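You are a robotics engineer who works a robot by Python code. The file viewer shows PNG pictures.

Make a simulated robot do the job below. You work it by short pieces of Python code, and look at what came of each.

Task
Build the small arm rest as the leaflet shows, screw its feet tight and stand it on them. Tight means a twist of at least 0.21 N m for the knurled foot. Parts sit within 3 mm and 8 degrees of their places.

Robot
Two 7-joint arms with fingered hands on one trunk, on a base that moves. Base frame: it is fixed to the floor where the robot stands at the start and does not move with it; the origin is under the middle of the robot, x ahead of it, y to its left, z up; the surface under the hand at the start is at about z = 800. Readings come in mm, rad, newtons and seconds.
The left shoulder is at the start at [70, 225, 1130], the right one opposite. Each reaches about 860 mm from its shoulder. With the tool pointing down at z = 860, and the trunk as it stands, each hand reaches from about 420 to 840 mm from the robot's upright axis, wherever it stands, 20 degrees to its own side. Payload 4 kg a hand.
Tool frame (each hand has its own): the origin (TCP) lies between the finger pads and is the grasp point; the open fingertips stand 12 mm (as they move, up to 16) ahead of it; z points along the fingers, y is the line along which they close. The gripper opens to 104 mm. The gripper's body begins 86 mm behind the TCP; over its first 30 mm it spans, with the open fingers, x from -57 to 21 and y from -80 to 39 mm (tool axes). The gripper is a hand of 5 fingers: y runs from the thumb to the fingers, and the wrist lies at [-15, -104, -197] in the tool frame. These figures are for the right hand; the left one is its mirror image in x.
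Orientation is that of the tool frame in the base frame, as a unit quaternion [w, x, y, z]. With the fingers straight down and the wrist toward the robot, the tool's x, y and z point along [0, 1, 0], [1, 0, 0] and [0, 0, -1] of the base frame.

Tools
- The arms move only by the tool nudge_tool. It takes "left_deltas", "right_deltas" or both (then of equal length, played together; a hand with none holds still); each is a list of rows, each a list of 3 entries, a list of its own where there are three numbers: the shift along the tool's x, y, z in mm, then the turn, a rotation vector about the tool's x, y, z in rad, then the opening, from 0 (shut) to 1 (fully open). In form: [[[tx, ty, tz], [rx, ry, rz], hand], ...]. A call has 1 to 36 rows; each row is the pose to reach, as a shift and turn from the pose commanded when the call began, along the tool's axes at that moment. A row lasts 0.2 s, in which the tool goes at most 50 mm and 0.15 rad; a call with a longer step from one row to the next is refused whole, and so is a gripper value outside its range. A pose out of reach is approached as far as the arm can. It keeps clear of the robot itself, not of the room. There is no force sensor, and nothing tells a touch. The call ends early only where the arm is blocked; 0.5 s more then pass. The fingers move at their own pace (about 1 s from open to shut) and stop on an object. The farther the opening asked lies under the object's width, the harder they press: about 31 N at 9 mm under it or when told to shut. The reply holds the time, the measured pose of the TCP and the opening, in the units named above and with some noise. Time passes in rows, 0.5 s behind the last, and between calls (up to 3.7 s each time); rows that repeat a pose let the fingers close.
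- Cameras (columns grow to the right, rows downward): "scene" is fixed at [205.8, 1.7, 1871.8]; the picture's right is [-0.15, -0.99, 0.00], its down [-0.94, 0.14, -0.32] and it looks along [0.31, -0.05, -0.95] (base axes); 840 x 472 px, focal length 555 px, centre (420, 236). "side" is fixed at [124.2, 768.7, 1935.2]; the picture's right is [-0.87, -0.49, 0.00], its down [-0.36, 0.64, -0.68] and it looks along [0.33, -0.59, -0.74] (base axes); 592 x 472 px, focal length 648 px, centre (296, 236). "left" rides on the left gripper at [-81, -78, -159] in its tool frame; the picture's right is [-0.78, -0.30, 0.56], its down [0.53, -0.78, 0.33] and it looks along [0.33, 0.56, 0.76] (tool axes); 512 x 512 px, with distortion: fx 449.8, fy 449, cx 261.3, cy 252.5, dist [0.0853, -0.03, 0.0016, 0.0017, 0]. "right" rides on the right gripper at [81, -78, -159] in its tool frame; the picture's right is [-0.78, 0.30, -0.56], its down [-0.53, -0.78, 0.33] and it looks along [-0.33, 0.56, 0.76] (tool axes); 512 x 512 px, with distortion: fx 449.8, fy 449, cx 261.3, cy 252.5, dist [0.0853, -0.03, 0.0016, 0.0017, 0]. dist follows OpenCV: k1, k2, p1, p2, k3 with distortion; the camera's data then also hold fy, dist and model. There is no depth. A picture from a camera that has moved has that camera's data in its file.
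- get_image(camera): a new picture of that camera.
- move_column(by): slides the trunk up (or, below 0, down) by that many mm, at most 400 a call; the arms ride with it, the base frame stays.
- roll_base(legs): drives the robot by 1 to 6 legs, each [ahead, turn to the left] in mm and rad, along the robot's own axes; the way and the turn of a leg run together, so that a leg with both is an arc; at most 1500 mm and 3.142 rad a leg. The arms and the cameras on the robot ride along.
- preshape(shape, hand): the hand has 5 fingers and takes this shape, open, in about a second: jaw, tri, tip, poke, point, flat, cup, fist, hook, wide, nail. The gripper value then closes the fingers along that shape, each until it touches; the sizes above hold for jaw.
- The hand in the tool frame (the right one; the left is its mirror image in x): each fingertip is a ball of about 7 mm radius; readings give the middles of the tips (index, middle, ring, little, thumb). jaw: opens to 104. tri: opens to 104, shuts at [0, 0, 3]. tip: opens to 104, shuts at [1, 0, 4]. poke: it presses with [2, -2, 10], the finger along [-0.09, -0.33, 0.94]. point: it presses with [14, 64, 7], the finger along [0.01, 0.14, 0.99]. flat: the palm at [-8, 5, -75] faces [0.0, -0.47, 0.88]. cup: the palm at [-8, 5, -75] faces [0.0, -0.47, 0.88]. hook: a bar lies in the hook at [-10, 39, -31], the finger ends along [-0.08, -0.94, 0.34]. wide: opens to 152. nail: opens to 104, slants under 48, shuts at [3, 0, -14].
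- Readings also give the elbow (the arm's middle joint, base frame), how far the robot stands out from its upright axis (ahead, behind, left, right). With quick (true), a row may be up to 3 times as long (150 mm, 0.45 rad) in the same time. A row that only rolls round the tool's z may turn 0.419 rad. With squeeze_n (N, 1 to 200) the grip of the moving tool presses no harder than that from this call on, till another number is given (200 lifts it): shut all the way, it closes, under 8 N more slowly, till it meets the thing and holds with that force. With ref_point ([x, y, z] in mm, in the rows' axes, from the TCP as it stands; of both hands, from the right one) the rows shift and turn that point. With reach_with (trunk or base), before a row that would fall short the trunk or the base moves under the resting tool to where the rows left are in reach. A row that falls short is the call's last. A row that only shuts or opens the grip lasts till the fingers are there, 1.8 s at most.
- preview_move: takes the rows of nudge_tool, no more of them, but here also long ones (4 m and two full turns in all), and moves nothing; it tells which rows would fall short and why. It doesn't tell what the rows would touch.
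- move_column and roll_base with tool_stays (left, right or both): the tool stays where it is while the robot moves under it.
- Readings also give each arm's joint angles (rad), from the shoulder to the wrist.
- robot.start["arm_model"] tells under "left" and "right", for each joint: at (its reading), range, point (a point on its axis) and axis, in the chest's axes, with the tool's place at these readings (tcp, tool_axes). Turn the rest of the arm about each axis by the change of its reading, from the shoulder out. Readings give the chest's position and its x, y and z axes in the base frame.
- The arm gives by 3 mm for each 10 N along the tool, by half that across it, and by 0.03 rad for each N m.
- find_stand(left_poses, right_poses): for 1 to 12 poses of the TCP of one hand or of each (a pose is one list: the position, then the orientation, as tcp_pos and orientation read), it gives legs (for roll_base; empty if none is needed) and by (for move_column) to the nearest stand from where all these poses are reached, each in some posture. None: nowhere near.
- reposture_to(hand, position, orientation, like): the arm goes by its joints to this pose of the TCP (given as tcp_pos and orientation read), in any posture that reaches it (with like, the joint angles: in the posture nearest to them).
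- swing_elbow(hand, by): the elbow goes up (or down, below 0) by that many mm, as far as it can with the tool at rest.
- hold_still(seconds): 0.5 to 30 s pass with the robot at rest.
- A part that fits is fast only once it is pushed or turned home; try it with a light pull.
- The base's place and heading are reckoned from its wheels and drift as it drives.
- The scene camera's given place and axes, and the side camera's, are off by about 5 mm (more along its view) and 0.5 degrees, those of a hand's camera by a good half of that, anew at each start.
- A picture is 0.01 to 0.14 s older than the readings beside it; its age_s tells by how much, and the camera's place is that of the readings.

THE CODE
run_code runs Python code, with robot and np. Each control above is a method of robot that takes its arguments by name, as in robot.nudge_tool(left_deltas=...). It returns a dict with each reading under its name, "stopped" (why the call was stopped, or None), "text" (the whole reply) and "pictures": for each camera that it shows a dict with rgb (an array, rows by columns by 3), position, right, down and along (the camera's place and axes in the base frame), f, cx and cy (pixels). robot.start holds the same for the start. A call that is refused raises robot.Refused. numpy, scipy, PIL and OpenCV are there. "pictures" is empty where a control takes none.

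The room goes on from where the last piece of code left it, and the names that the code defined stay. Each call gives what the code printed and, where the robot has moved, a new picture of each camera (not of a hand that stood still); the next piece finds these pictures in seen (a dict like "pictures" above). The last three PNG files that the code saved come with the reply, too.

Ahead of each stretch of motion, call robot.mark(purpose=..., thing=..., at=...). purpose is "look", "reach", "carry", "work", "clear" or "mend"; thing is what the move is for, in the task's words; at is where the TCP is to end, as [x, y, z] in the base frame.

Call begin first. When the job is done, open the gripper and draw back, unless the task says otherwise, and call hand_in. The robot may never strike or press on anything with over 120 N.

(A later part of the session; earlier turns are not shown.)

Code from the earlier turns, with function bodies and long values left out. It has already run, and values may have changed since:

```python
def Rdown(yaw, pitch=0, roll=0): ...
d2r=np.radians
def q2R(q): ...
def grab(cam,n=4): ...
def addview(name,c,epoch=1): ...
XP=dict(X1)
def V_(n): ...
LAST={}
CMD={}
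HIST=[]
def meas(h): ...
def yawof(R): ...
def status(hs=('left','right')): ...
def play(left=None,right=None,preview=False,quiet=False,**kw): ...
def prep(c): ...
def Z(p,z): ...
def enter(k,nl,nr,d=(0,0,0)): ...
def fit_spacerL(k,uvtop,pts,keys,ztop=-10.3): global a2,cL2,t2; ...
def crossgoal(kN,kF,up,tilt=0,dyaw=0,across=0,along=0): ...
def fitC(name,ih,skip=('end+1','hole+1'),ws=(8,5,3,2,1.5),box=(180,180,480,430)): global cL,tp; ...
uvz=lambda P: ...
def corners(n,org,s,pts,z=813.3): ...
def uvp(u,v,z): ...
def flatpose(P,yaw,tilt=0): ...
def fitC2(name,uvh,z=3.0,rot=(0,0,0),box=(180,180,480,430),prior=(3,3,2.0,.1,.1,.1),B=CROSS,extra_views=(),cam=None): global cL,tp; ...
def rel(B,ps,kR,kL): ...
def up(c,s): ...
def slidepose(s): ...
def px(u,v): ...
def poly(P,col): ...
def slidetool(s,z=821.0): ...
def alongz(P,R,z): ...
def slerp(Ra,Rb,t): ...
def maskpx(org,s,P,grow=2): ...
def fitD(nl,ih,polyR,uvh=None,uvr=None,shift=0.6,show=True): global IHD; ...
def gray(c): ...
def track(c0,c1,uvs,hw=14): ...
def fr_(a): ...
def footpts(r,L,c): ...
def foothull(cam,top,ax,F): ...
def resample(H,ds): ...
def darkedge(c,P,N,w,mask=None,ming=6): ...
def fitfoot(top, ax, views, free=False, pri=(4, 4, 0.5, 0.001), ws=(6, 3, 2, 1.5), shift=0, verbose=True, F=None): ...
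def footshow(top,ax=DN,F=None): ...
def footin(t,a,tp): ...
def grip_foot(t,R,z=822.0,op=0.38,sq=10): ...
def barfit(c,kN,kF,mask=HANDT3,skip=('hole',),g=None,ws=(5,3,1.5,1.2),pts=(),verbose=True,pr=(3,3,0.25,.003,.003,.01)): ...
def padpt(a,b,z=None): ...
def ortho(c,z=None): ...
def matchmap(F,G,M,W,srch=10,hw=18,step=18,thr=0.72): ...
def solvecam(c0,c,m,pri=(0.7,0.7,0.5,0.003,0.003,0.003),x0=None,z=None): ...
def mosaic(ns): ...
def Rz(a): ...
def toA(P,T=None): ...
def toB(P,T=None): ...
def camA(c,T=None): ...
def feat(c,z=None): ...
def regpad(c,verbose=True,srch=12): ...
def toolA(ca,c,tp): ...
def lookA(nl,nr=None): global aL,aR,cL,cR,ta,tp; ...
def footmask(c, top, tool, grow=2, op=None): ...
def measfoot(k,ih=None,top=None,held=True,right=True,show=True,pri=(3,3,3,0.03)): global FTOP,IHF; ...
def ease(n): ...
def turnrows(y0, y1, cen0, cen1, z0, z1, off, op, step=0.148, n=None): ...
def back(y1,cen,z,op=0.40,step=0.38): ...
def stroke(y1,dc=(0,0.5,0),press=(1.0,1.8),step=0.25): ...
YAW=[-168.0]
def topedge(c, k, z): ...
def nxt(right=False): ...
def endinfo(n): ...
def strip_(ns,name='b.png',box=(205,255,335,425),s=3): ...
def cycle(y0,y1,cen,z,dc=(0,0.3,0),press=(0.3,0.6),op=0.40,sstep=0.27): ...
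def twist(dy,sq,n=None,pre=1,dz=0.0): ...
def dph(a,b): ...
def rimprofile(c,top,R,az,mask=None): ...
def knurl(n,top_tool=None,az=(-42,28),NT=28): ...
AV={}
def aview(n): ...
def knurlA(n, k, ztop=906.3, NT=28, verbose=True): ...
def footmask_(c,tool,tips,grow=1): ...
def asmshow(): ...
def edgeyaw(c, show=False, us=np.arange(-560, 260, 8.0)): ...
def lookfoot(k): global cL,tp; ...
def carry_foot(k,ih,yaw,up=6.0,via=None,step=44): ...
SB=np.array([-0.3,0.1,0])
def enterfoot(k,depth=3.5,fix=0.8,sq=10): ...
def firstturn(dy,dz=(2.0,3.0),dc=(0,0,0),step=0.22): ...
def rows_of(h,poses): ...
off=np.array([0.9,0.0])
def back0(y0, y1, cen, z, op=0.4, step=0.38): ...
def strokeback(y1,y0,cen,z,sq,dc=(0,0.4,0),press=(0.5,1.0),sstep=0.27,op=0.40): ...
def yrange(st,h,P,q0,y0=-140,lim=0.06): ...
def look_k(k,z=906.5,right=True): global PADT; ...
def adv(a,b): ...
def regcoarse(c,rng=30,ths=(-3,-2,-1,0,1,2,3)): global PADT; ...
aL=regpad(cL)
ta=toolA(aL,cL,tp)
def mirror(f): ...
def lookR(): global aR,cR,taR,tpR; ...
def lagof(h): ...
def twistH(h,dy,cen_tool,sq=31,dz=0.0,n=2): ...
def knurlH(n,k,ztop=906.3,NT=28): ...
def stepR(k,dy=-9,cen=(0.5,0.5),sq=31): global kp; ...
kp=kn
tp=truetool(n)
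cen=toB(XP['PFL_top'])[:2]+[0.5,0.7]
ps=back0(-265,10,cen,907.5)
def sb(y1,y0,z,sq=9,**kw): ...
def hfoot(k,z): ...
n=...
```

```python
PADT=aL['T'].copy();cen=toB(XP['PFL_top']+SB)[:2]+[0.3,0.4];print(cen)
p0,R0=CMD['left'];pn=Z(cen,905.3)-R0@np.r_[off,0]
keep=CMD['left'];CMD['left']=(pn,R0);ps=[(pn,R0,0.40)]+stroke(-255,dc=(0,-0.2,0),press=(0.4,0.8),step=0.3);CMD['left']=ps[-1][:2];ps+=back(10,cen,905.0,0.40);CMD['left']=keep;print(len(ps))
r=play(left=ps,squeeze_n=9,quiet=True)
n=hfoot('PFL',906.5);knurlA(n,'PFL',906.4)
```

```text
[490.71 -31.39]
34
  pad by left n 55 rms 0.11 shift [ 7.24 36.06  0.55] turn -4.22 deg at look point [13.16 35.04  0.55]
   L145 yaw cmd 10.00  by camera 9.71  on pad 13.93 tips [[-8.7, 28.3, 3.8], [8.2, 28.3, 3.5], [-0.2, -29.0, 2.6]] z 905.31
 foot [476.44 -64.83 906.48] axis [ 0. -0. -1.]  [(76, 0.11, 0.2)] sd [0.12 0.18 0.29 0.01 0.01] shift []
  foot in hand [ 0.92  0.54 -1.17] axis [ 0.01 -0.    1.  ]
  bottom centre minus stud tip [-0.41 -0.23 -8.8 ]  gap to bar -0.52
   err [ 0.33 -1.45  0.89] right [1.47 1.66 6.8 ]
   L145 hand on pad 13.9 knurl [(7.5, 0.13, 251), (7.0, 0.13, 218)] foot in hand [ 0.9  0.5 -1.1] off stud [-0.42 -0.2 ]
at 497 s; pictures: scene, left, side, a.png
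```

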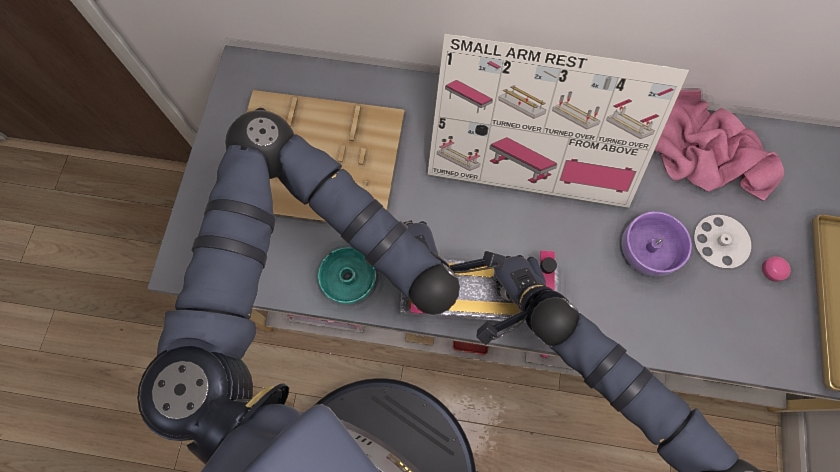

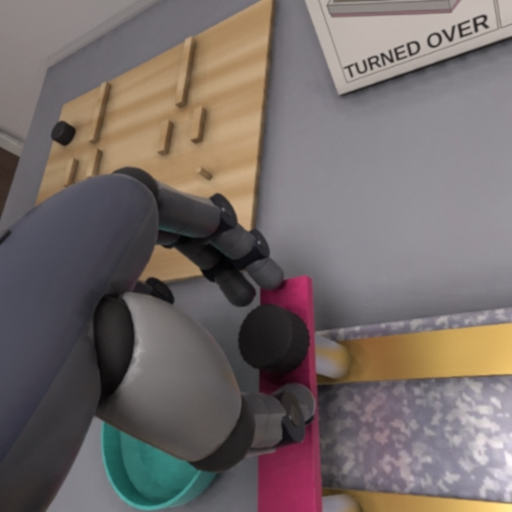

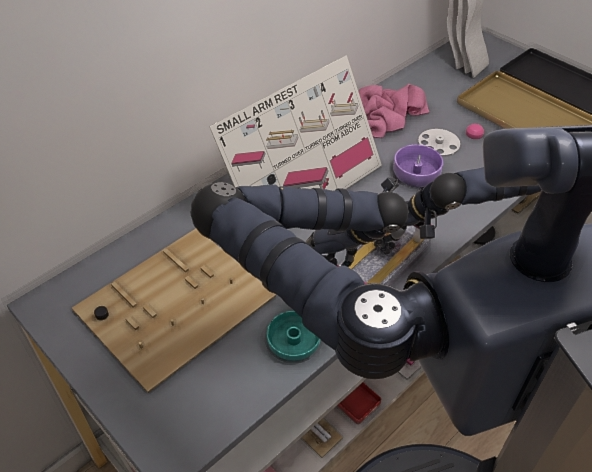

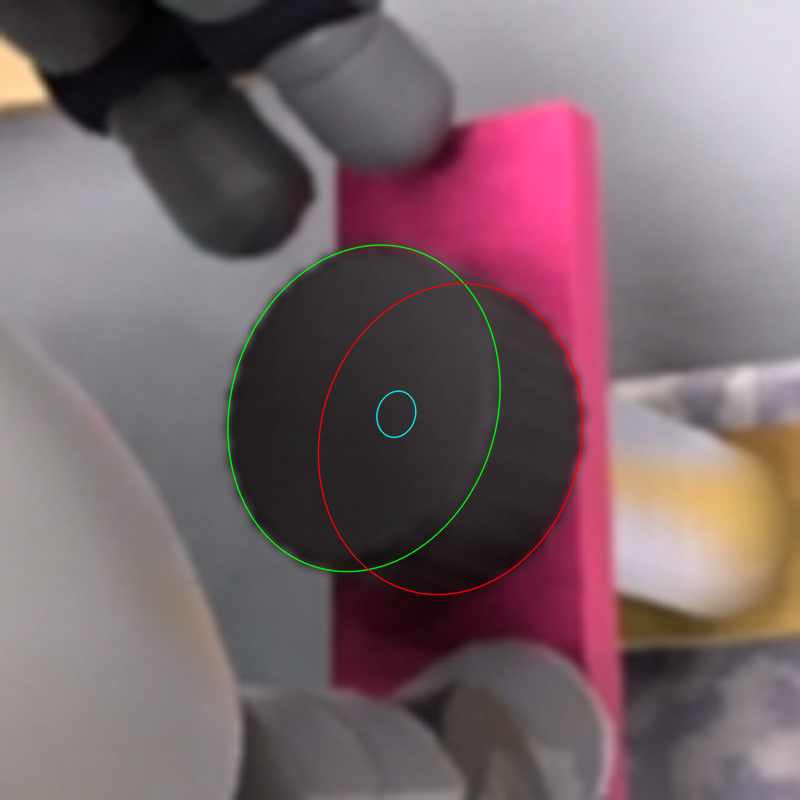

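```python
def lookk(k):
    n=nxt();AV[n]=(aL,ta);kn=knurlH(n,k);return kn
def stepL(k,dy,pre=0):
    global kp
    r=twist(dy,31,n=max(2,int(np.ceil(abs(dy)/11))),pre=pre)
    kn=lookk(k);dh,dk=adv(kp,kn);lg=lagof('left')
    print('   yaw',YAW[0],'lag',np.round(lg,2),'err',np.round(tp[0]-CMD['left'][0],1),'tips',np.array(LAST['left_fingertips'])[[0,1,4]].tolist(),'right',np.round(meas('right')[0]-CMD['right'][0],1),'t',LAST['time_s']);kp=kn;return lg,dk
kp=knurlH('L145','PFL');print(lagof('left'))
robot.mark(purpose='work',thing='knurled foot',at=CMD['left'][0].round().tolist())
stepL('PFL',-30,pre=1)
```

```text
L145 hand on pad 13.9 knurl [(7.5, 0.13, 251), (7.0, 0.13, 218)] foot in hand [ 1.   0.6 -1. ] off stud [-0.38 -0.14]
(np.float64(-0.29272104168390456), np.float64(-0.18296854724798095))
  pad by left n 51 rms 0.07 shift [ 6.88 35.59 -0.11] turn -4.10 deg at look point [12.47 34.52 -0.11]
   L146 hand on pad -16.0 knurl [(3.1, 0.12, 80), (4.5, 0.12, 159)] foot in hand [-0.3 -0.1 -2. ] off stud [-0.66 -0.35]
  hand -30.0  foot -3.1 (mod 12.9)
   yaw -20 lag [-0.13 -0.11] err [ 0.5 -0.7 -0.8] tips [[-10.4, 15.2, 3.5], [8.1, 14.6, 4.0], [0.0, -17.6, 3.1]] right [1.5 1.7 6.7] t 498.8
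at 499 s; pictures: scene, left, side
```

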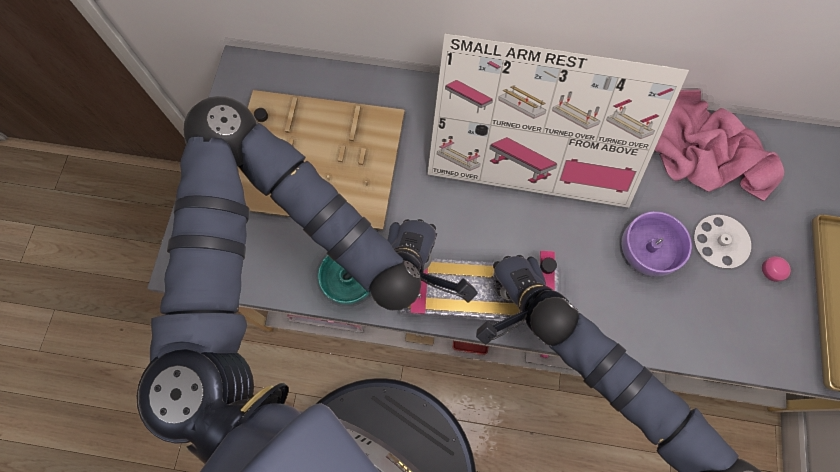

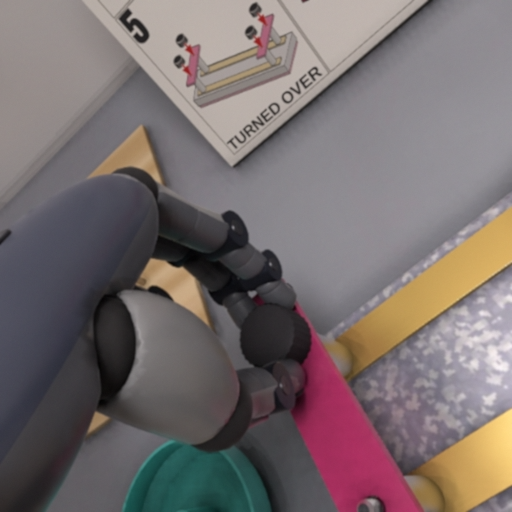

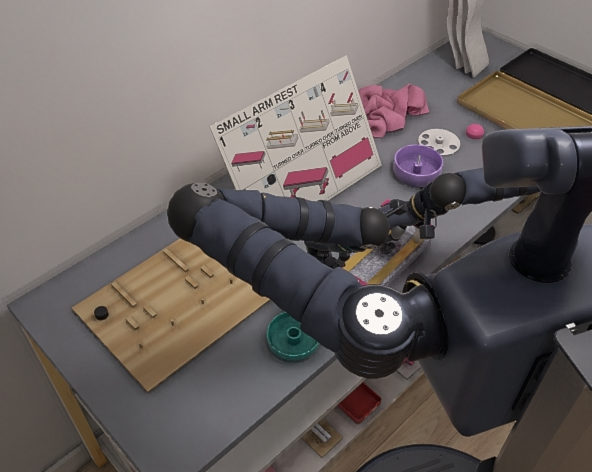

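```python
TT=360/28
def until_seat(k,dy,nmax):
    for i in range(nmax):
        k0=kp;lg,dk=stepL(k,dy);dh=(kp[1]-k0[1]+180)%360-180;mis=(dk-dh+TT/2)%TT-TT/2;print('   behind by %.1f'%mis)
        if LAST['stopped'] or abs(mis)>2.0 or np.mean(lg)>0.2 or np.isnan(mis): break
until_seat('PFL',-32,4)
```

```text
pad by left n 79 rms 0.11 shift [ 6.74 35.76  0.37] turn -4.13 deg at look point [ 9.85 35.08  0.37]
Traceback (most recent call last):
  File "code261", line 2, in lookk
    n=nxt();AV[n]=(aL,ta);kn=knurlH(n,k);return kn
                             ~~~~~~^^^^^
  File "code232", line 7, in knurlH
    o=knurlA(n,k,ztop);v=[(x[0],x[2]**2) for x in o if x[2]>55];yw=yawof(AV[n][1][1])
  File "code208", line 8, in knurlA
    a,(p,R)=aview(n);S=Z(XP[k+'_top'],ztop);mk=footmask_(a,(p,R),VIEWS[n]['tips'])
                                               ~~~~~~~~~^^^^^^^^^^^^^^^^^^^^^^^^^^
  File "code208", line 25, in footmask_
    pts=np.vstack([proj(c,X+rad*(np.outer(np.cos(TT[::6]),c['right'])+np.outer(np.sin(TT[::6]),c['down']))) for X in(T,B)]);polys.append(pts[ConvexHull(pts).vertices])
                                                 ~~^^^^^
TypeError: 'float' object is not subscriptable
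at 500 s; pictures: scene, left, side
```

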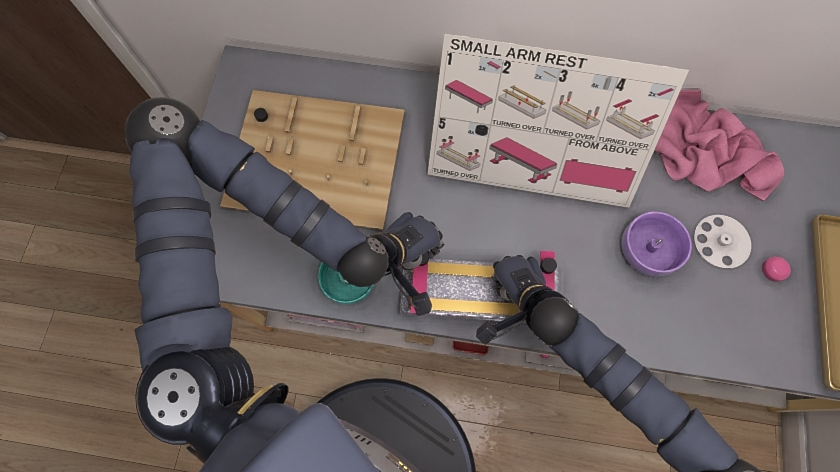

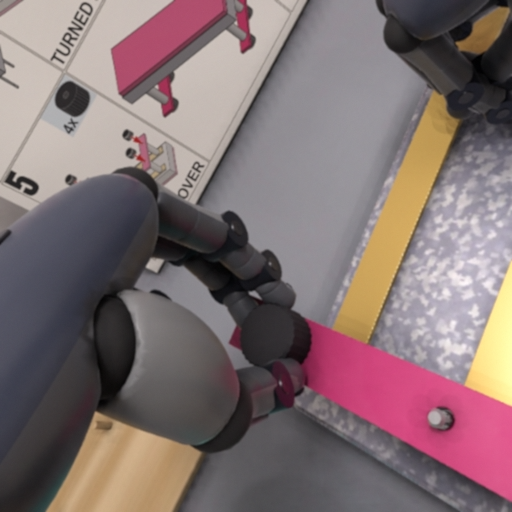

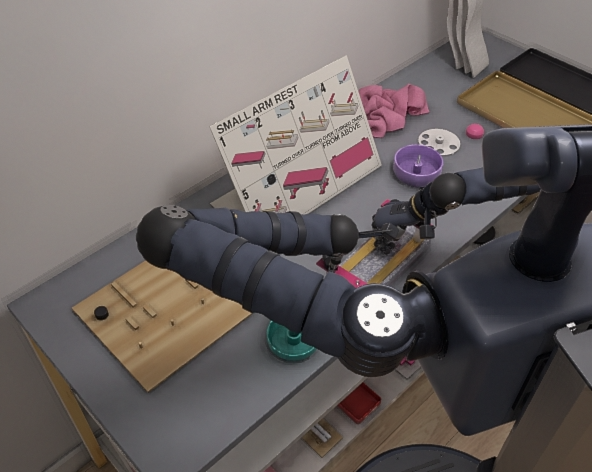

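```python
TT=np.linspace(0,2*np.pi,120,endpoint=False);TOOTH=360/28
def behind(k0,k1):
    dh=(k1[1]-k0[1]+180)%360-180;return (k1[0]-k0[0]-dh+TOOTH/2)%TOOTH-TOOTH/2
def until_seat(k,dy,nmax):
    for i in range(nmax):
        k0=kp;lg,dk=stepL(k,dy);mis=behind(k0,kp);print('   behind by %.1f'%mis)
        if LAST['stopped'] or abs(mis)>2.0 or np.mean(lg)>0.2 or np.isnan(mis): break
kn=knurlH('L147','PFL');print(behind(kp,kn),lagof('left'),YAW,np.array(LAST['left_fingertips'])[[0,1,4]].tolist());kp=kn
```

```text
L147 hand on pad -48.0 knurl [(12.2, 0.13, 71), (10.1, 0.12, 161)] foot in hand [-0.4  0.2 -2. ] off stud [-0.6  -0.38]
-0.4327891427408037 (np.float64(-0.12364800091953043), np.float64(-0.07985922815635149)) [-52] [[-10.4, 15.2, 3.5], [8.1, 14.6, 4.0], [0.0, -17.6, 3.1]]
at 500 s; pictures: none, as the robot has not moved
```

```python
until_seat('PFL',-32,4)
```

```text
pad by left n 91 rms 0.11 shift [ 6.   34.52  0.7 ] turn -3.91 deg at look point [ 8.17 34.2   0.7 ]
   L148 hand on pad -80.1 knurl [(9.8, 0.07, 86), (11.4, 0.12, 153)] foot in hand [ 0.2  0.8 -1.8] off stud [-0.53 -0.44]
  hand -32.1  foot 0.6 (mod 12.9)
   yaw -84 lag [0.01 0.07] err [-0.4 -1.9  0.1] tips [[-10.8, 14.5, 3.9], [9.7, 15.1, 3.8], [-0.6, -17.7, 3.9]] right [1.  1.8 6.6] t 501.0
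   behind by -5.9
at 501 s; pictures: scene, left, side
```

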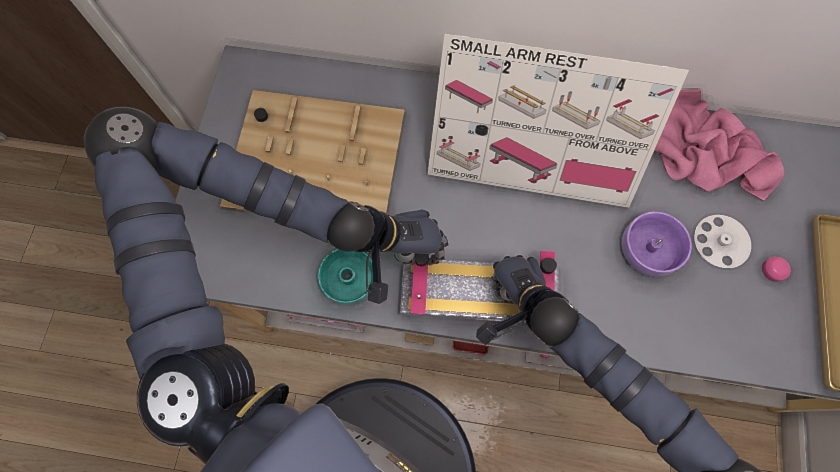

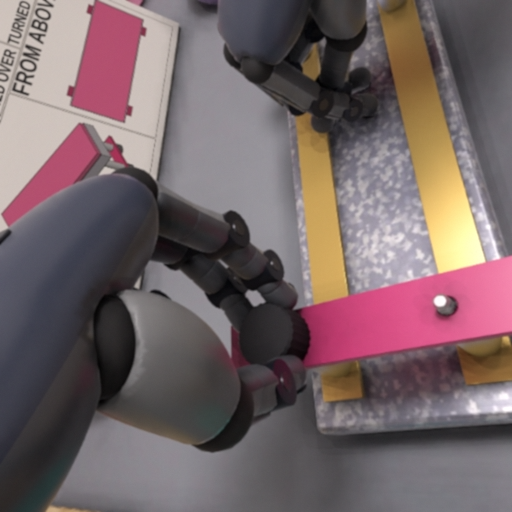

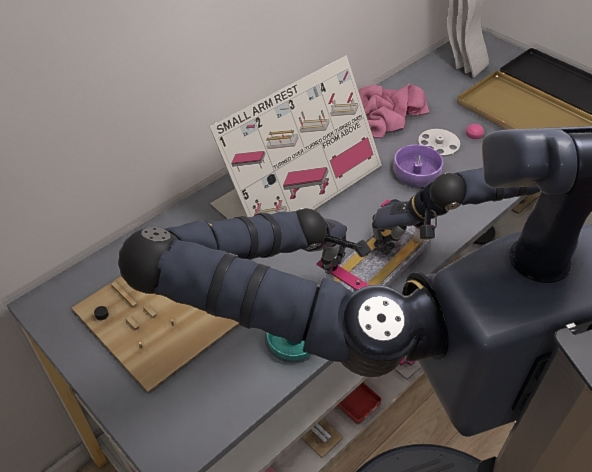

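```python
for i in range(3):
    k0=kp;lg,dk=stepL('PFL',-15);print('   behind by %.1f'%behind(k0,kp))
    if LAST['stopped'] or np.mean(lg)>0.35: break
```

```text
pad by left n 71 rms 0.16 shift [ 5.87 35.06 -0.29] turn -4.05 deg at look point [ 7.01 34.95 -0.29]
   L149 hand on pad -95.1 knurl [(11.2, 0.05, 50), (4.9, 0.12, 121)] foot in hand [-0.3  1.7 -2.9] off stud [-0.9 -0.3]
  hand -15.1  foot -6.1 (mod 12.9)
   yaw -99 lag [-0.19 -0.18] err [ 0.1 -0.8 -1.8] tips [[-13.1, 10.3, 2.7], [11.5, 14.4, 4.3], [1.5, -15.0, 2.7]] right [1.  1.5 4.5] t 501.9
   behind by -3.9
  pad by left n 81 rms 0.13 shift [ 6.15 34.85  0.16] turn -4.20 deg at look point [ 8.99 34.42  0.16]
   L150 hand on pad -109.8 knurl [(6.4, 0.13, 65), (5.0, 0.15, 96)] foot in hand [ 1.5  1.6 -2.5] off stud [-0.78 -0.5 ]
  hand -14.6  foot 0.5 (mod 12.9)
   yaw -114 lag [0.04 0.1 ] err [-0.6 -1.1 -1.1] tips [[-11.6, 7.7, 3.3], [7.6, 14.5, 3.7], [2.1, -13.8, 2.1]] right [1.7 0.3 6.2] t 504.8
   behind by 2.3
  regpad: too few matches left 0
   L151 hand on pad -125.4 knurl [(nan, 0, 0), (nan, 0, 0)] foot in hand [ 2.   1.  -0.3] off stud [ 0.39 -0.1 ]
  hand -15.7  foot nan (mod 12.9)
   yaw -129 lag [-0.1  -0.15] err [0.1 0.8 0.9] tips [[-10.7, 2.8, 1.3], [12.9, 17.7, 6.2], [2.7, -8.7, 2.0]] right [3.  0.4 9. ] t 506.9
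   behind by nan
at 507 s; pictures: scene, left, side
```

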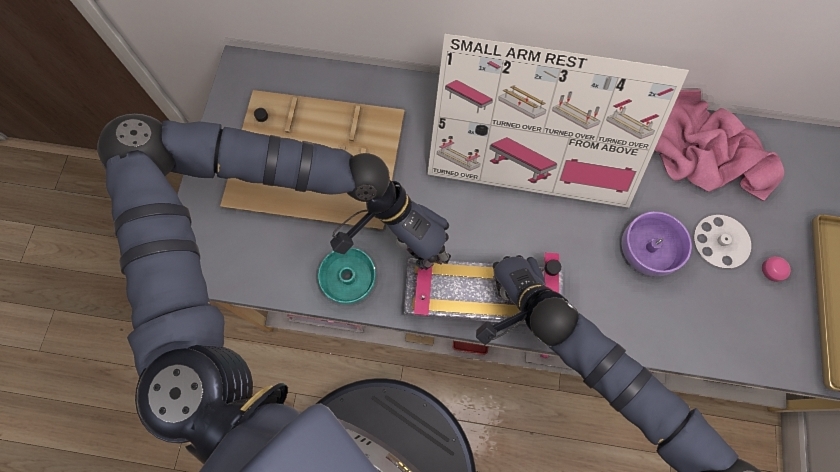

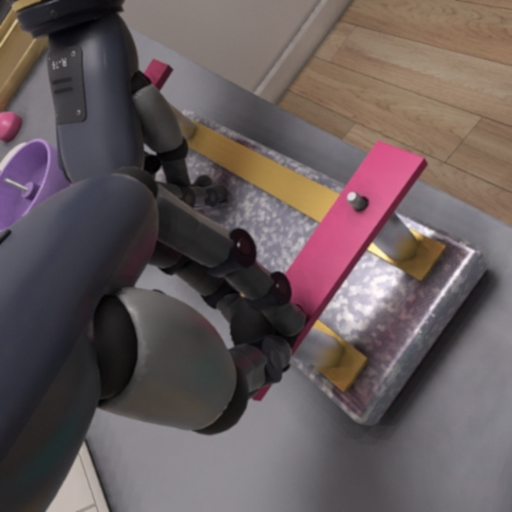

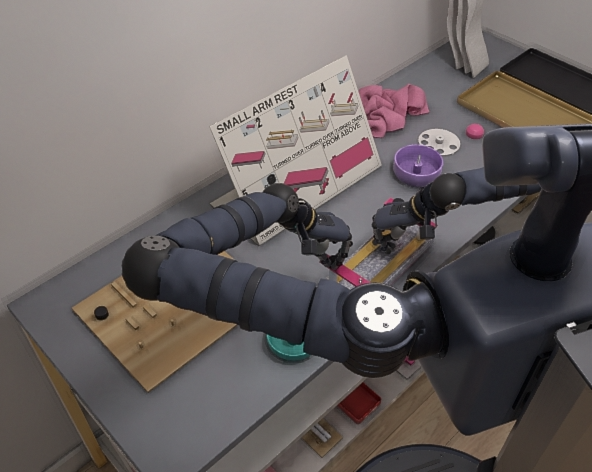

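```python
for h in HIST:
    if h['time_s']>345:
        def f(s):
            T=np.array(h[s+'_fingertips'])[[0,1,4]]
            return '%s %s yaw %6.1f %s %s'%(s[0],np.round(h[s+'_tcp_pos']).astype(int).tolist(),yawof(q2R(h[s+'_orientation'])),h[s+'_shape'],T[:,:2].round(0).astype(int).tolist())
        print(h['time_s'],f('left'),'|',f('right'))
```

```text
350.1 l [373, -255, 906] yaw    4.1 tri [[-8, 28], [9, 27], [0, -30]] | r [384, -467, 921] yaw   48.8 jaw [[5, 22], [-12, 21], [0, -25]]
358.2 l [373, -256, 906] yaw    4.1 tri [[-9, 28], [8, 28], [0, -28]] | r [384, -467, 921] yaw   48.8 jaw [[5, 22], [-12, 21], [0, -25]]
362.3 l [372, -254, 905] yaw  179.7 tri [[-9, 13], [9, 15], [0, -20]] | r [385, -467, 921] yaw   48.8 jaw [[5, 22], [-12, 21], [0, -25]]
363.6 l [374, -254, 904] yaw  164.1 tri [[-9, 12], [9, 15], [1, -17]] | r [384, -467, 921] yaw   48.8 jaw [[5, 22], [-12, 21], [0, -25]]
367.3 l [374, -258, 906] yaw  -10.1 tri [[-8, 29], [9, 29], [0, -28]] | r [384, -467, 922] yaw   48.8 jaw [[5, 22], [-12, 21], [0, -25]]
370.2 l [373, -257, 906] yaw  -99.9 tri [[-9, 16], [9, 17], [-1, -19]] | r [384, -467, 923] yaw   48.8 jaw [[5, 22], [-12, 21], [0, -25]]
371.5 l [373, -257, 906] yaw -106.8 tri [[-9, 16], [9, 17], [-1, -19]] | r [384, -467, 923] yaw   48.8 jaw [[5, 22], [-12, 21], [0, -25]]
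373.4 l [374, -255, 905] yaw -177.7 tri [[-9, 18], [9, 16], [2, -17]] | r [384, -467, 923] yaw   49.1 jaw [[5, 22], [-12, 21], [0, -25]]
374.3 l [374, -256, 905] yaw -177.6 tri [[-9, 17], [9, 14], [1, -17]] | r [384, -467, 923] yaw   49.1 tri [[8, 55], [-9, 58], [0, -59]]
377.8 l [435, -99, 843] yaw -179.8 tri [[-9, 2], [11, -1], [0, -1]] | r [440, -255, 932] yaw   30.1 tri [[8, 28], [-10, 29], [0, -30]]
381.3 l [434, -98, 842] yaw -179.8 tri [[-7, 0], [9, -2], [0, 3]] | r [443, -257, 904] yaw   30.2 tri [[9, 17], [-9, 15], [0, -18]]
384.7 l [433, -100, 842] yaw -179.8 tri [[-7, -2], [11, -7], [1, 5]] | r [444, -258, 905] yaw   21.2 tri [[8, 16], [-9, 16], [-3, -17]]
386.0 l [434, -100, 840] yaw -179.8 tri [[-6, -3], [10, -8], [3, 7]] | r [444, -258, 905] yaw   12.6 tri [[8, 16], [-11, 14], [-3, -17]]
387.6 l [432, -100, 841] yaw -179.9 tri [[-7, -4], [10, -8], [-1, 9]] | r [443, -257, 904] yaw    3.6 tri [[9, 14], [-11, 14], [4, -17]]
388.5 l [435, -102, 842] yaw -179.9 tri [[-7, -4], [10, -8], [0, 9]] | r [444, -256, 904] yaw   -5.3 tri [[7, 14], [-9, 17], [5, -16]]
393.2 l [435, -101, 841] yaw -179.8 tri [[-6, -5], [10, -8], [0, 9]] | r [443, -258, 907] yaw   -6.0 tri [[8, 29], [-9, 29], [2, -30]]
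396.1 l [434, -101, 841] yaw -179.9 tri [[-6, -5], [10, -8], [0, 9]] | r [375, -247, 922] yaw   35.1 tri [[8, 29], [-9, 29], [2, -30]]
400.5 l [433, -99, 840] yaw -179.8 tri [[-6, -5], [10, -10], [0, 11]] | r [375, -250, 906] yaw    7.2 tri [[10, 14], [-6, 15], [-3, -18]]
403.3 l [433, -99, 840] yaw -179.8 tri [[-6, -4], [10, -10], [0, 11]] | r [374, -248, 905] yaw   -1.8 tri [[9, 15], [-10, 13], [0, -18]]
406.4 l [433, -99, 840] yaw -179.8 tri [[-6, -4], [10, -10], [0, 11]] | r [374, -248, 904] yaw  -10.9 tri [[9, 15], [-10, 13], [-2, -18]]
409.7 l [433, -99, 840] yaw -179.8 tri [[-6, -4], [10, -10], [0, 11]] | r [374, -248, 904] yaw  -22.5 tri [[8, 15], [-10, 13], [-1, -18]]
412.6 l [433, -99, 840] yaw -179.8 tri [[-6, -4], [10, -10], [0, 11]] | r [374, -248, 904] yaw  -31.7 tri [[9, 15], [-7, 16], [-5, -17]]
415.5 l [433, -99, 840] yaw -179.8 tri [[-6, -4], [10, -10], [0, 11]] | r [374, -248, 906] yaw  -40.5 tri [[6, 16], [-10, 14], [1, -17]]
416.9 l [433, -99, 840] yaw -179.8 tri [[-6, -4], [10, -10], [0, 11]] | r [374, -247, 904] yaw  -47.2 tri [[6, 16], [-10, 14], [-2, -17]]
419.2 l [433, -99, 840] yaw -179.8 tri [[-6, -4], [10, -10], [0, 11]] | r [375, -247, 906] yaw  -48.1 tri [[8, 28], [-9, 29], [1, -30]]
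427.3 l [762, 166, 848] yaw  -17.2 tri [[-7, 1], [9, -2], [0, 7]] | r [426, -181, 842] yaw   10.2 tri [[10, -2], [-10, 0], [1, 1]]
432.7 l [761, 165, 848] yaw  -17.2 tri [[-9, 53], [9, 54], [0, -55]] | r [424, -177, 842] yaw   10.4 tri [[6, 0], [-10, -1], [0, 6]]
437.5 l [761, 166, 821] yaw  -17.2 tri [[-9, 15], [9, 15], [-1, -20]] | r [426, -180, 840] yaw   10.1 tri [[8, -6], [-10, -5], [0, 10]]
440.4 l [487, -33, 919] yaw   10.1 tri [[-9, 15], [8, 14], [0, -19]] | r [425, -180, 841] yaw   10.3 tri [[6, -5], [-10, -7], [-2, 11]]
441.8 l [487, -33, 909] yaw   10.1 tri [[-9, 15], [9, 14], [0, -19]] | r [425, -180, 841] yaw   10.1 tri [[6, -5], [-10, -7], [1, 13]]
447.1 l [487, -32, 907] yaw   95.1 tri [[-9, 15], [9, 14], [0, -20]] | r [425, -180, 841] yaw   10.1 tri [[6, -5], [-10, -7], [1, 13]]
454.4 l [488, -33, 908] yaw   10.0 tri [[-9, 28], [8, 28], [0, -30]] | r [426, -180, 841] yaw   10.1 tri [[6, -5], [-10, -7], [1, 13]]
467.1 l [488, -34, 908] yaw   10.0 tri [[-9, 28], [7, 27], [0, -29]] | r [426, -180, 841] yaw   10.1 tri [[7, -5], [-10, -7], [1, 13]]
477.1 l [488, -33, 906] yaw   10.1 tri [[-9, 28], [9, 27], [0, -29]] | r [426, -179, 840] yaw   10.2 tri [[6, -8], [-10, -11], [-1, 19]]
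486.8 l [487, -33, 905] yaw   10.1 tri [[-9, 28], [8, 28], [0, -29]] | r [425, -180, 841] yaw   10.2 tri [[7, -5], [-10, -11], [0, 20]]
496.7 l [490, -33, 906] yaw    9.8 tri [[-9, 28], [8, 28], [0, -29]] | r [425, -180, 841] yaw   10.2 tri [[6, -6], [-10, -12], [0, 21]]
498.8 l [492, -32, 905] yaw  -20.1 tri [[-10, 15], [8, 15], [0, -18]] | r [425, -180, 841] yaw   10.2 tri [[6, -6], [-10, -12], [0, 21]]
499.9 l [491, -32, 905] yaw  -52.1 tri [[-10, 15], [8, 15], [0, -18]] | r [425, -179, 841] yaw   10.2 tri [[6, -6], [-10, -12], [0, 21]]
501.0 l [489, -32, 905] yaw  -83.9 tri [[-11, 14], [10, 15], [-1, -18]] | r [425, -179, 841] yaw   10.4 tri [[6, -6], [-10, -12], [0, 21]]
501.9 l [490, -31, 903] yaw  -99.2 tri [[-13, 10], [12, 14], [2, -15]] | r [425, -180, 838] yaw   10.2 tri [[7, -8], [-11, -13], [0, 22]]
504.8 l [490, -31, 903] yaw -113.9 tri [[-12, 8], [8, 14], [2, -14]] | r [425, -181, 840] yaw   10.2 tri [[5, -7], [-10, -10], [0, 20]]
506.9 l [490, -29, 906] yaw -129.2 tri [[-11, 3], [13, 18], [3, -9]] | r [427, -181, 843] yaw   10.2 tri [[10, -2], [-11, -7], [-2, 28]]
at 507 s; pictures: none, as the robot has not moved
```

```python
p0,R0=CMD['left']
robot.mark(purpose='mend',thing='knurled foot',at=p0.round().tolist())
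play(left=[(p0,R0,0.46)],quiet=True)
c=grab('left');addview('tmp',c,0);regcoarse(V_('tmp'),rng=22,ths=(-3,-2,-1,0,1,2,3))
n=hfoot('PFL',906.3);PADT=aL['T'].copy();kp=knurlH(n,'PFL');print(lagof('left'));status()
```

```text
coarse [ 0.45  0.    7.6  -3.2 ] [ 2.35 29.29] -3.6596262340082135
  pad by left n 35 rms 0.13 shift [ 1.91 26.81  0.1 ] turn -4.53 deg at look point [ 8.08 26.    0.1 ]
   L152 yaw cmd -129.00  by camera -129.15  on pad -124.62 tips [[-8.2, 31.2, 4.0], [9.8, 31.3, 4.3], [0.4, -32.3, 3.0]] z 905.24
 foot [476.47 -64.69 906.52] axis [-0.01 -0.   -1.  ]  [(67, -0.01, 0.34)] sd [0.08 0.2  0.31 0.01 0.01] shift []
  foot in hand [ 4.86  9.37 -1.23] axis [-0.  0.  1.]
  bottom centre minus stud tip [-0.49 -0.11 -8.75]  gap to bar -0.48
   err [-1.01 -0.98  0.35] right [1.47 0.16 5.2 ]
   L152 hand on pad -124.6 knurl [(3.2, 0.13, 152), (4.0, 0.13, 223)] foot in hand [ 4.9  9.5 -1. ] off stud [-0.42 -0.26]
(np.float64(-0.14544828567568402), np.float64(-0.007076618849708893))
t 510.2 stopped None chest [79.4, 142.4, 1185.4]
left [490.1 -32.5 904.9] yaw -129.01 zaxis [-0.003 -0.003 -1.   ] err [ 0.09 -1.68 -0.1 ] [-0.0031  0.0032 -0.0001] w 48.8 elbow [602.9, 335.4, 1198.0] q [1.686, 0.988, -1.988, 2.026, 1.936, -0.716, -0.754]
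right [ 425.2 -181.   839.2] yaw 10.23 zaxis [ 0.003 -0.003 -1.   ] err [1.47 0.16 5.2 ] [-0.0026 -0.0031  0.004 ] w 0.0 elbow [65.2, -379.9, 1084.3] q [1.222, 0.614, -1.635, 1.929, 0.853, -0.864, 0.602]
at 513 s; pictures: scene, left, side, a.png
```

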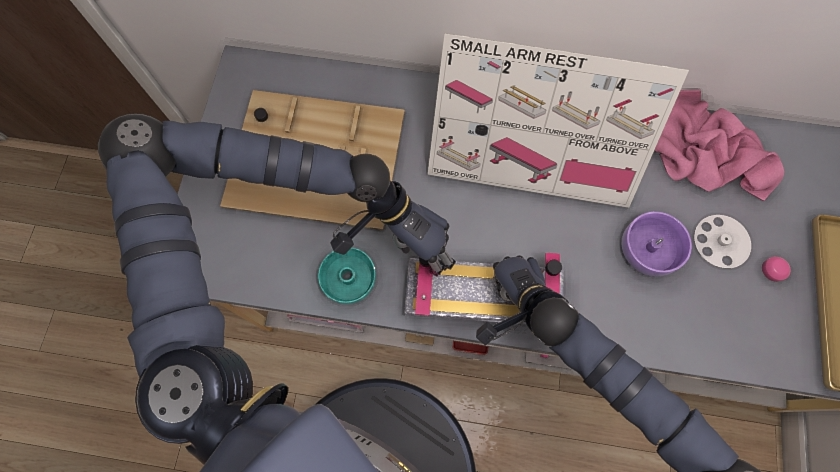

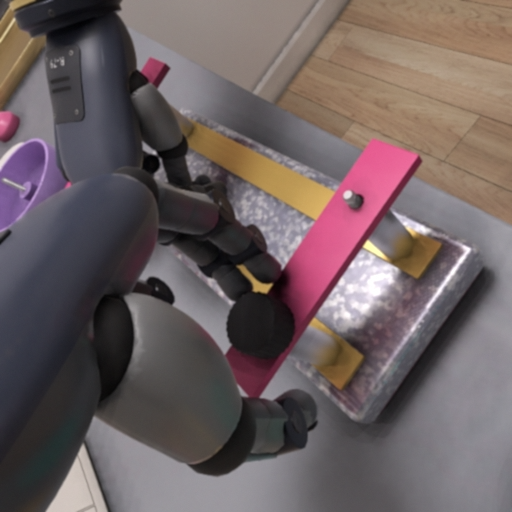

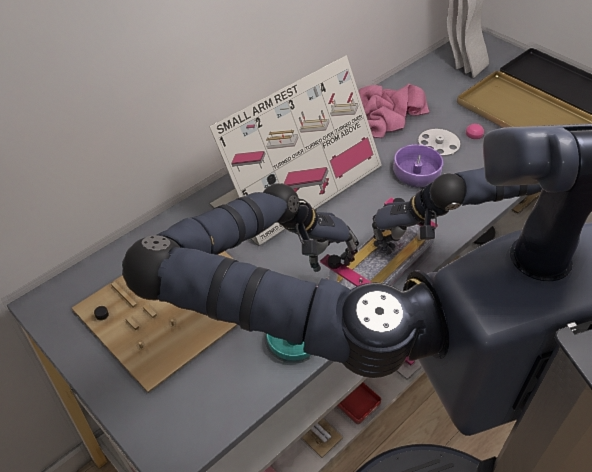

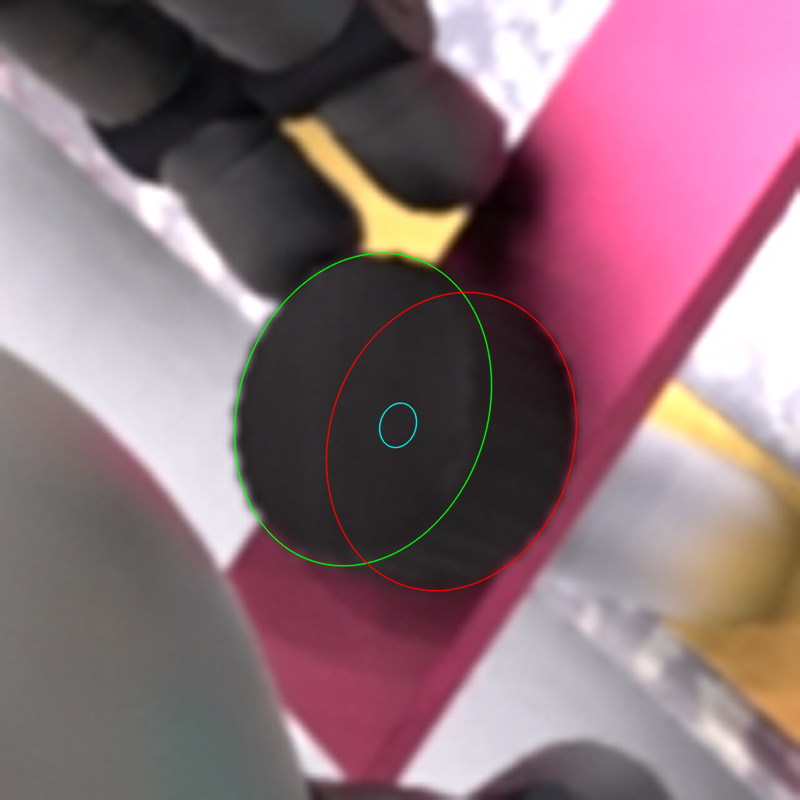

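```python
GOP=0.10
def recentre(k,yaw,ih=(0.3,-0.5),z=904.8):
    R=Rdown(d2r(yaw));S=toB(XP[k+'_top']+[-0.45,-0.25,0],aL['T']);e=tp[0]-CMD['left'][0]
    return Z(S-R@np.r_[ih,0]-0.7*e,z),R
def twistO(h,dy,op,sq,cen_tool=(0.3,-0.5),pre=[]):
    p0,R0=pre[-1][:2] if pre else CMD[h];c0=p0+R0@np.r_[cen_tool,0];ps=list(pre);n=max(2,int(np.ceil(abs(dy)/11)))
    for f in np.linspace(0,1,n+1)[1:]:
        Q=Rz(d2r(dy*f));ps.append((c0+Q@(p0-c0),Q@R0,op))
    return play(**{h:ps},squeeze_n=sq,quiet=True)
def stepL(k,dy,pre=[],op=None,sq=31):
    global kp
    r=twistO('left',dy,GOP if op is None else op,sq,pre=pre);YAW[0]+=dy
    k0=kp;kp=lookk(k);lg=lagof('left')
    print('   yaw',YAW[0],'behind %.1f'%behind(k0,kp),'lag',np.round(lg,2),'err',np.round(tp[0]-CMD['left'][0],1),'w',LAST['left_grip_width'],'tips',np.array(LAST['left_fingertips'])[[0,1,4]].tolist(),'right',np.round(meas('right')[0]-CMD['right'][0],1),'t',LAST['time_s']);return lg,behind(k0,kp)
p,R=recentre('PFL',-129);p0=CMD['left'][0];print(p-p0)
robot.mark(purpose='work',thing='knurled foot',at=p.round().tolist())
stepL('PFL',-10,pre=[((p+p0)/2,R,0.44),(p,R,0.42),(p,R,0.40),(p,R,GOP)])
```

```text
[ -3.08 -10.99  -0.2 ]
  pad by left n 7 rms 0.10 shift [ 1.73 28.43  0.05] turn -4.57 deg at look point [12.35 26.39  0.05]
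   L153 hand on pad -134.4 knurl [(1.9, 0.16, 87), (3.2, 0.12, 134)] foot in hand [ 0.4 -0.7 -2. ] off stud [-0.41 -0.31]
   yaw -139 behind -4.0 lag [0.06 0.07] err [-1.   0.8 -0.4] w 16.0 tips [[-7.7, 13.7, 3.8], [9.9, 16.0, 2.3], [-2.9, -18.3, 2.8]] right [1.1 1.1 4.6] t 516.3
at 517 s; pictures: scene, left, side
```

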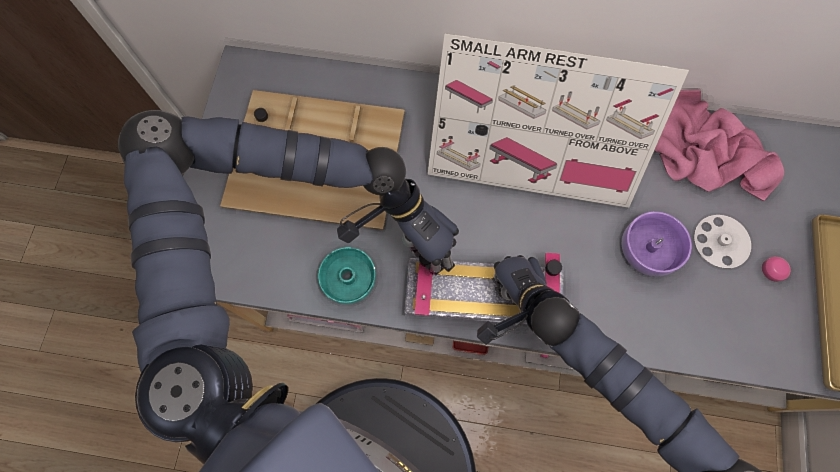

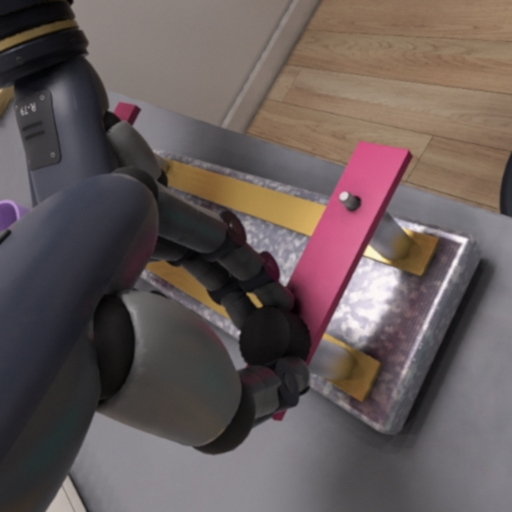

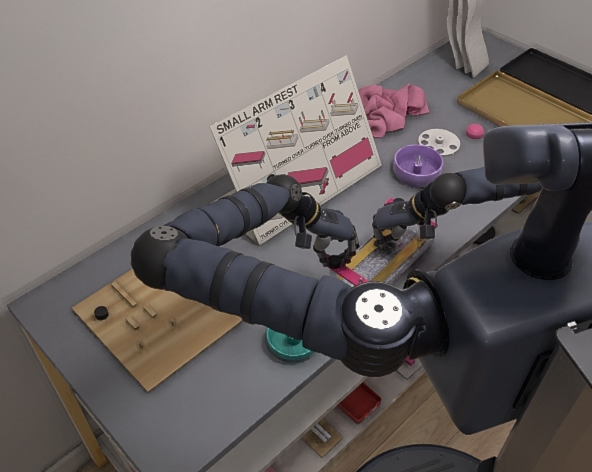

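```python
for i in range(3):
    lg,b=stepL('PFL',-9)
    T=np.array(LAST['left_fingertips'])
    if LAST['stopped'] or np.mean(lg)>0.6 or T[0,1]<11.5 or T[1,1]<11.5: break
```

```text
pad by left n 9 rms 0.10 shift [ 2.45 26.93 -0.01] turn -4.45 deg at look point [12.43 24.88 -0.01]
   L154 hand on pad -143.3 knurl [(4.7, 0.14, 87), (4.4, 0.13, 138)] foot in hand [ 0.8 -0.5 -2.9] off stud [-0.67 -0.26]
   yaw -148 behind -2.2 lag [0.21 0.1 ] err [-0.7 -0.1 -1.4] w 17.6 tips [[-8.5, 14.7, 3.0], [9.3, 15.6, 3.5], [-0.7, -17.8, 3.0]] right [1.2 2.5 6. ] t 519.9
  pad by left n 8 rms 0.08 shift [ 2.67 27.31 -0.04] turn -4.39 deg at look point [12.88 25.4  -0.04]
   L155 hand on pad -152.8 knurl [(9.1, 0.16, 87), (6.7, 0.14, 94)] foot in hand [ 0.4 -0.3 -2.8] off stud [-0.97 -0.15]
   yaw -157 behind -0.1 lag [-0.15 -0.16] err [-0.6  0.3 -1.4] w 16.9 tips [[-10.4, 12.8, 4.5], [9.3, 15.6, 3.5], [-0.7, -17.8, 3.0]] right [ 2.  -0.9  6.2] t 520.8
  pad by left n 6 rms 0.08 shift [ 2.43 27.45  0.06] turn -4.53 deg at look point [13.07 25.84  0.06]
   L156 hand on pad -161.4 knurl [(0.0, 0.14, 101), (8.5, 0.07, 94)] foot in hand [ 0.7 -0.3 -3. ] off stud [-0.78  0.16]
   yaw -166 behind -1.1 lag [0.11 0.13] err [-0.4  0.8 -1.5] w 17.0 tips [[-9.1, 13.4, 4.4], [8.2, 16.5, 3.0], [-0.1, -17.6, 3.3]] right [1.2 1.7 6.7] t 523.3
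at 524 s; pictures: scene, left, side
```

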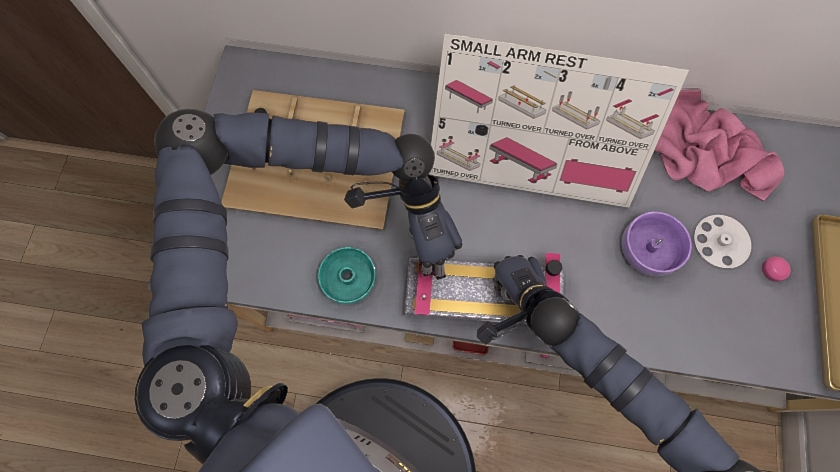

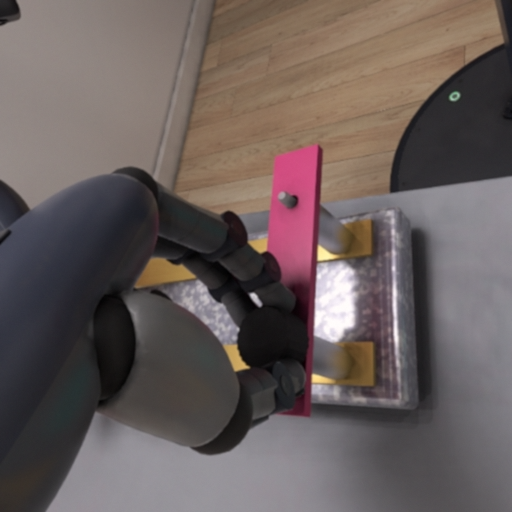

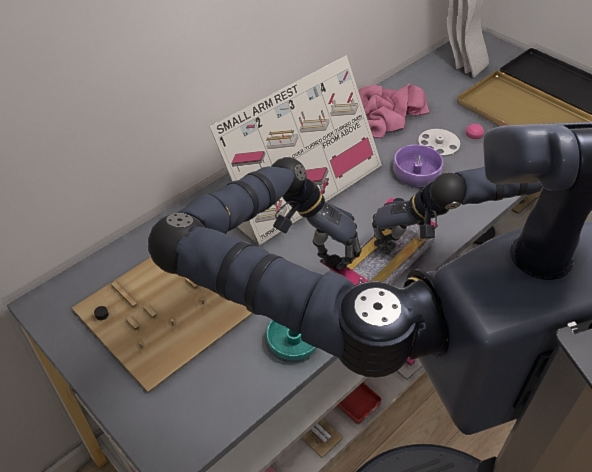

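```python
for i in range(4):
    lg,b=stepL('PFL',-14)
    T=np.array(LAST['left_fingertips'])
    if LAST['stopped'] or np.mean(lg)>0.4 or T[0,1]<11.5 or T[1,1]<11.5: break
```

```text
pad by left n 6 rms 0.13 shift [ 2.31 27.08  0.1 ] turn -4.57 deg at look point [13.02 25.84  0.1 ]
   L157 hand on pad -175.2 knurl [(0.4, 0.16, 93), (11.9, 0.06, 65)] foot in hand [ 0.5 -0.4 -2.9] off stud [-0.81 -0.04]
   yaw -180 behind 2.8 lag [0.27 0.32] err [-0.5 -0.1 -1.3] w 17.2 tips [[-9.3, 13.4, 4.3], [7.9, 15.5, 3.2], [-0.9, -17.9, 3.6]] right [1.1 1.8 6.1] t 525.2
  pad by left n 9 rms 0.15 shift [ 1.03 27.62  0.1 ] turn -4.84 deg at look point [12.14 26.16  0.1 ]
   L158 hand on pad 170.8 knurl [(4.6, 0.16, 95), (nan, 0, 0)] foot in hand [ 0.3 -0.3 -2.9] off stud [-0.5   0.14]
   yaw -194 behind 5.8 lag [0.01 0.03] err [-0.9  0.2 -1.3] w 17.3 tips [[-8.5, 13.7, 3.4], [7.9, 15.5, 3.2], [-1.9, -17.8, 3.2]] right [ 1.  -0.5  7.3] t 526.7
  pad by left n 23 rms 0.11 shift [ 1.91 27.5   0.31] turn -4.64 deg at look point [ 8.51 26.2   0.31]
   L159 hand on pad 156.9 knurl [(6.8, 0.13, 86), (10.5, 0.05, 59)] foot in hand [ 0.3  0.8 -2.5] off stud [-1.39  0.47]
   yaw -208 behind 4.3 lag [0.26 0.26] err [-0.2  0.  -0.8] w 16.8 tips [[-9.2, 13.8, 4.3], [9.2, 15.2, 3.3], [-0.7, -18.0, 2.7]] right [ 1.3 -0.4  6.6] t 529.0
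  pad by left n 24 rms 0.10 shift [ 1.52 28.18  0.18] turn -4.72 deg at look point [ 4.87 27.36  0.18]
   L160 hand on pad 143.3 knurl [(3.1, 0.15, 86), (nan, 0, 0)] foot in hand [ 0.5 -0.4 -2.8] off stud [-0.14 -0.4 ]
   yaw -222 behind -4.0 lag [0.61 0.67] err [-0.3  0.3 -1.2] w 16.8 tips [[-10.2, 14.1, 3.7], [9.2, 15.2, 3.3], [-1.5, -18.4, 3.3]] right [2.4 0.7 5.6] t 530.9
at 531 s; pictures: scene, left, side
```

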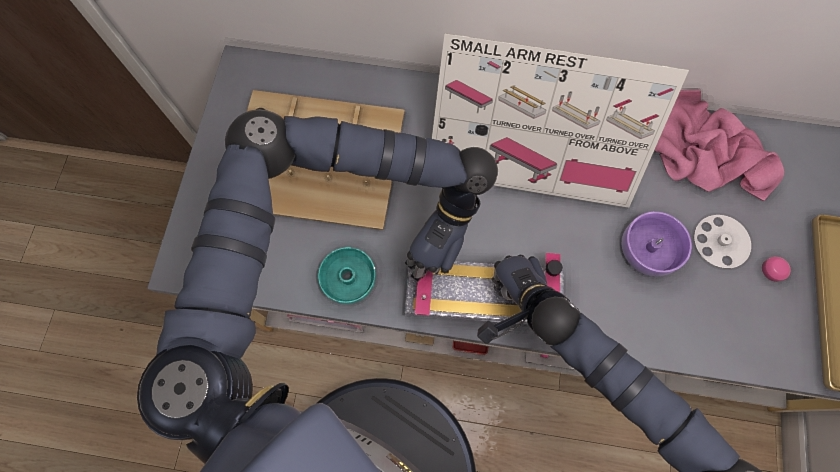

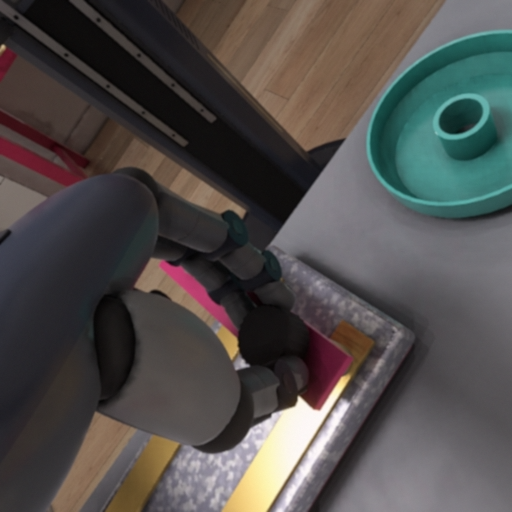

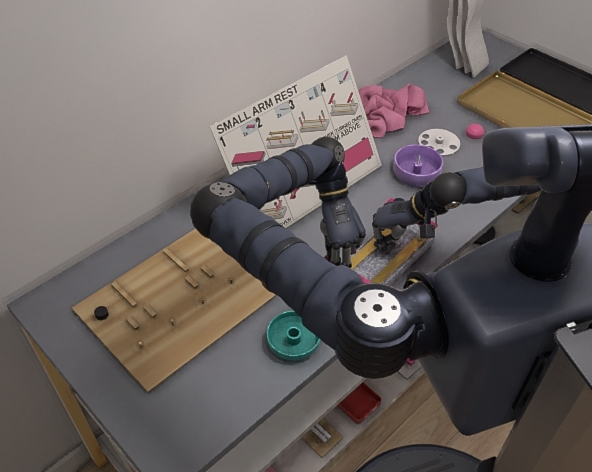

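```python
lg,b=stepL('PFL',-7)
if np.mean(lg)>0.5:
    p0,R0=CMD['left'];robot.mark(purpose='clear',thing='knurled foot',at=p0.round().tolist())
    play(left=[(p0,R0,0.42)],quiet=True);k0=kp;kp=lookk('PFL');print('free lag',lagof('left'),'knurl',k0,kp)
```

```text
pad by left n 15 rms 0.08 shift [ 1.72 27.08  0.73] turn -4.67 deg at look point [ 3.75 26.63  0.73]
   L161 hand on pad 136.4 knurl [(11.5, 0.14, 80), (nan, 0, 0)] foot in hand [ 0.9 -0.1 -2.5] off stud [-0.55 -0.28]
   yaw -229 behind 2.5 lag [0.75 0.84] err [ 0.  -0.5 -0.3] w 16.8 tips [[-9.6, 13.9, 3.9], [9.2, 15.2, 3.3], [-1.2, -18.0, 3.4]] right [1.9 1.4 6.5] t 532.8
  pad by left n 13 rms 0.07 shift [ 1.43 26.6   0.12] turn -4.71 deg at look point [ 3.71 26.09  0.12]
   L162 hand on pad 135.8 knurl [(12.0, 0.16, 151), (0.9, 0.39, 41)] foot in hand [-0.3 -1.1 -1.3] off stud [-0.52 -0.2 ]
free lag (np.float64(0.1251388738598962), np.float64(0.11200404221008853)) knurl (np.float64(11.499999999999998), np.float64(136.4190176349232)) (np.float64(11.999999999999998), np.float64(135.8339748479516))
at 535 s; pictures: scene, left, side
```

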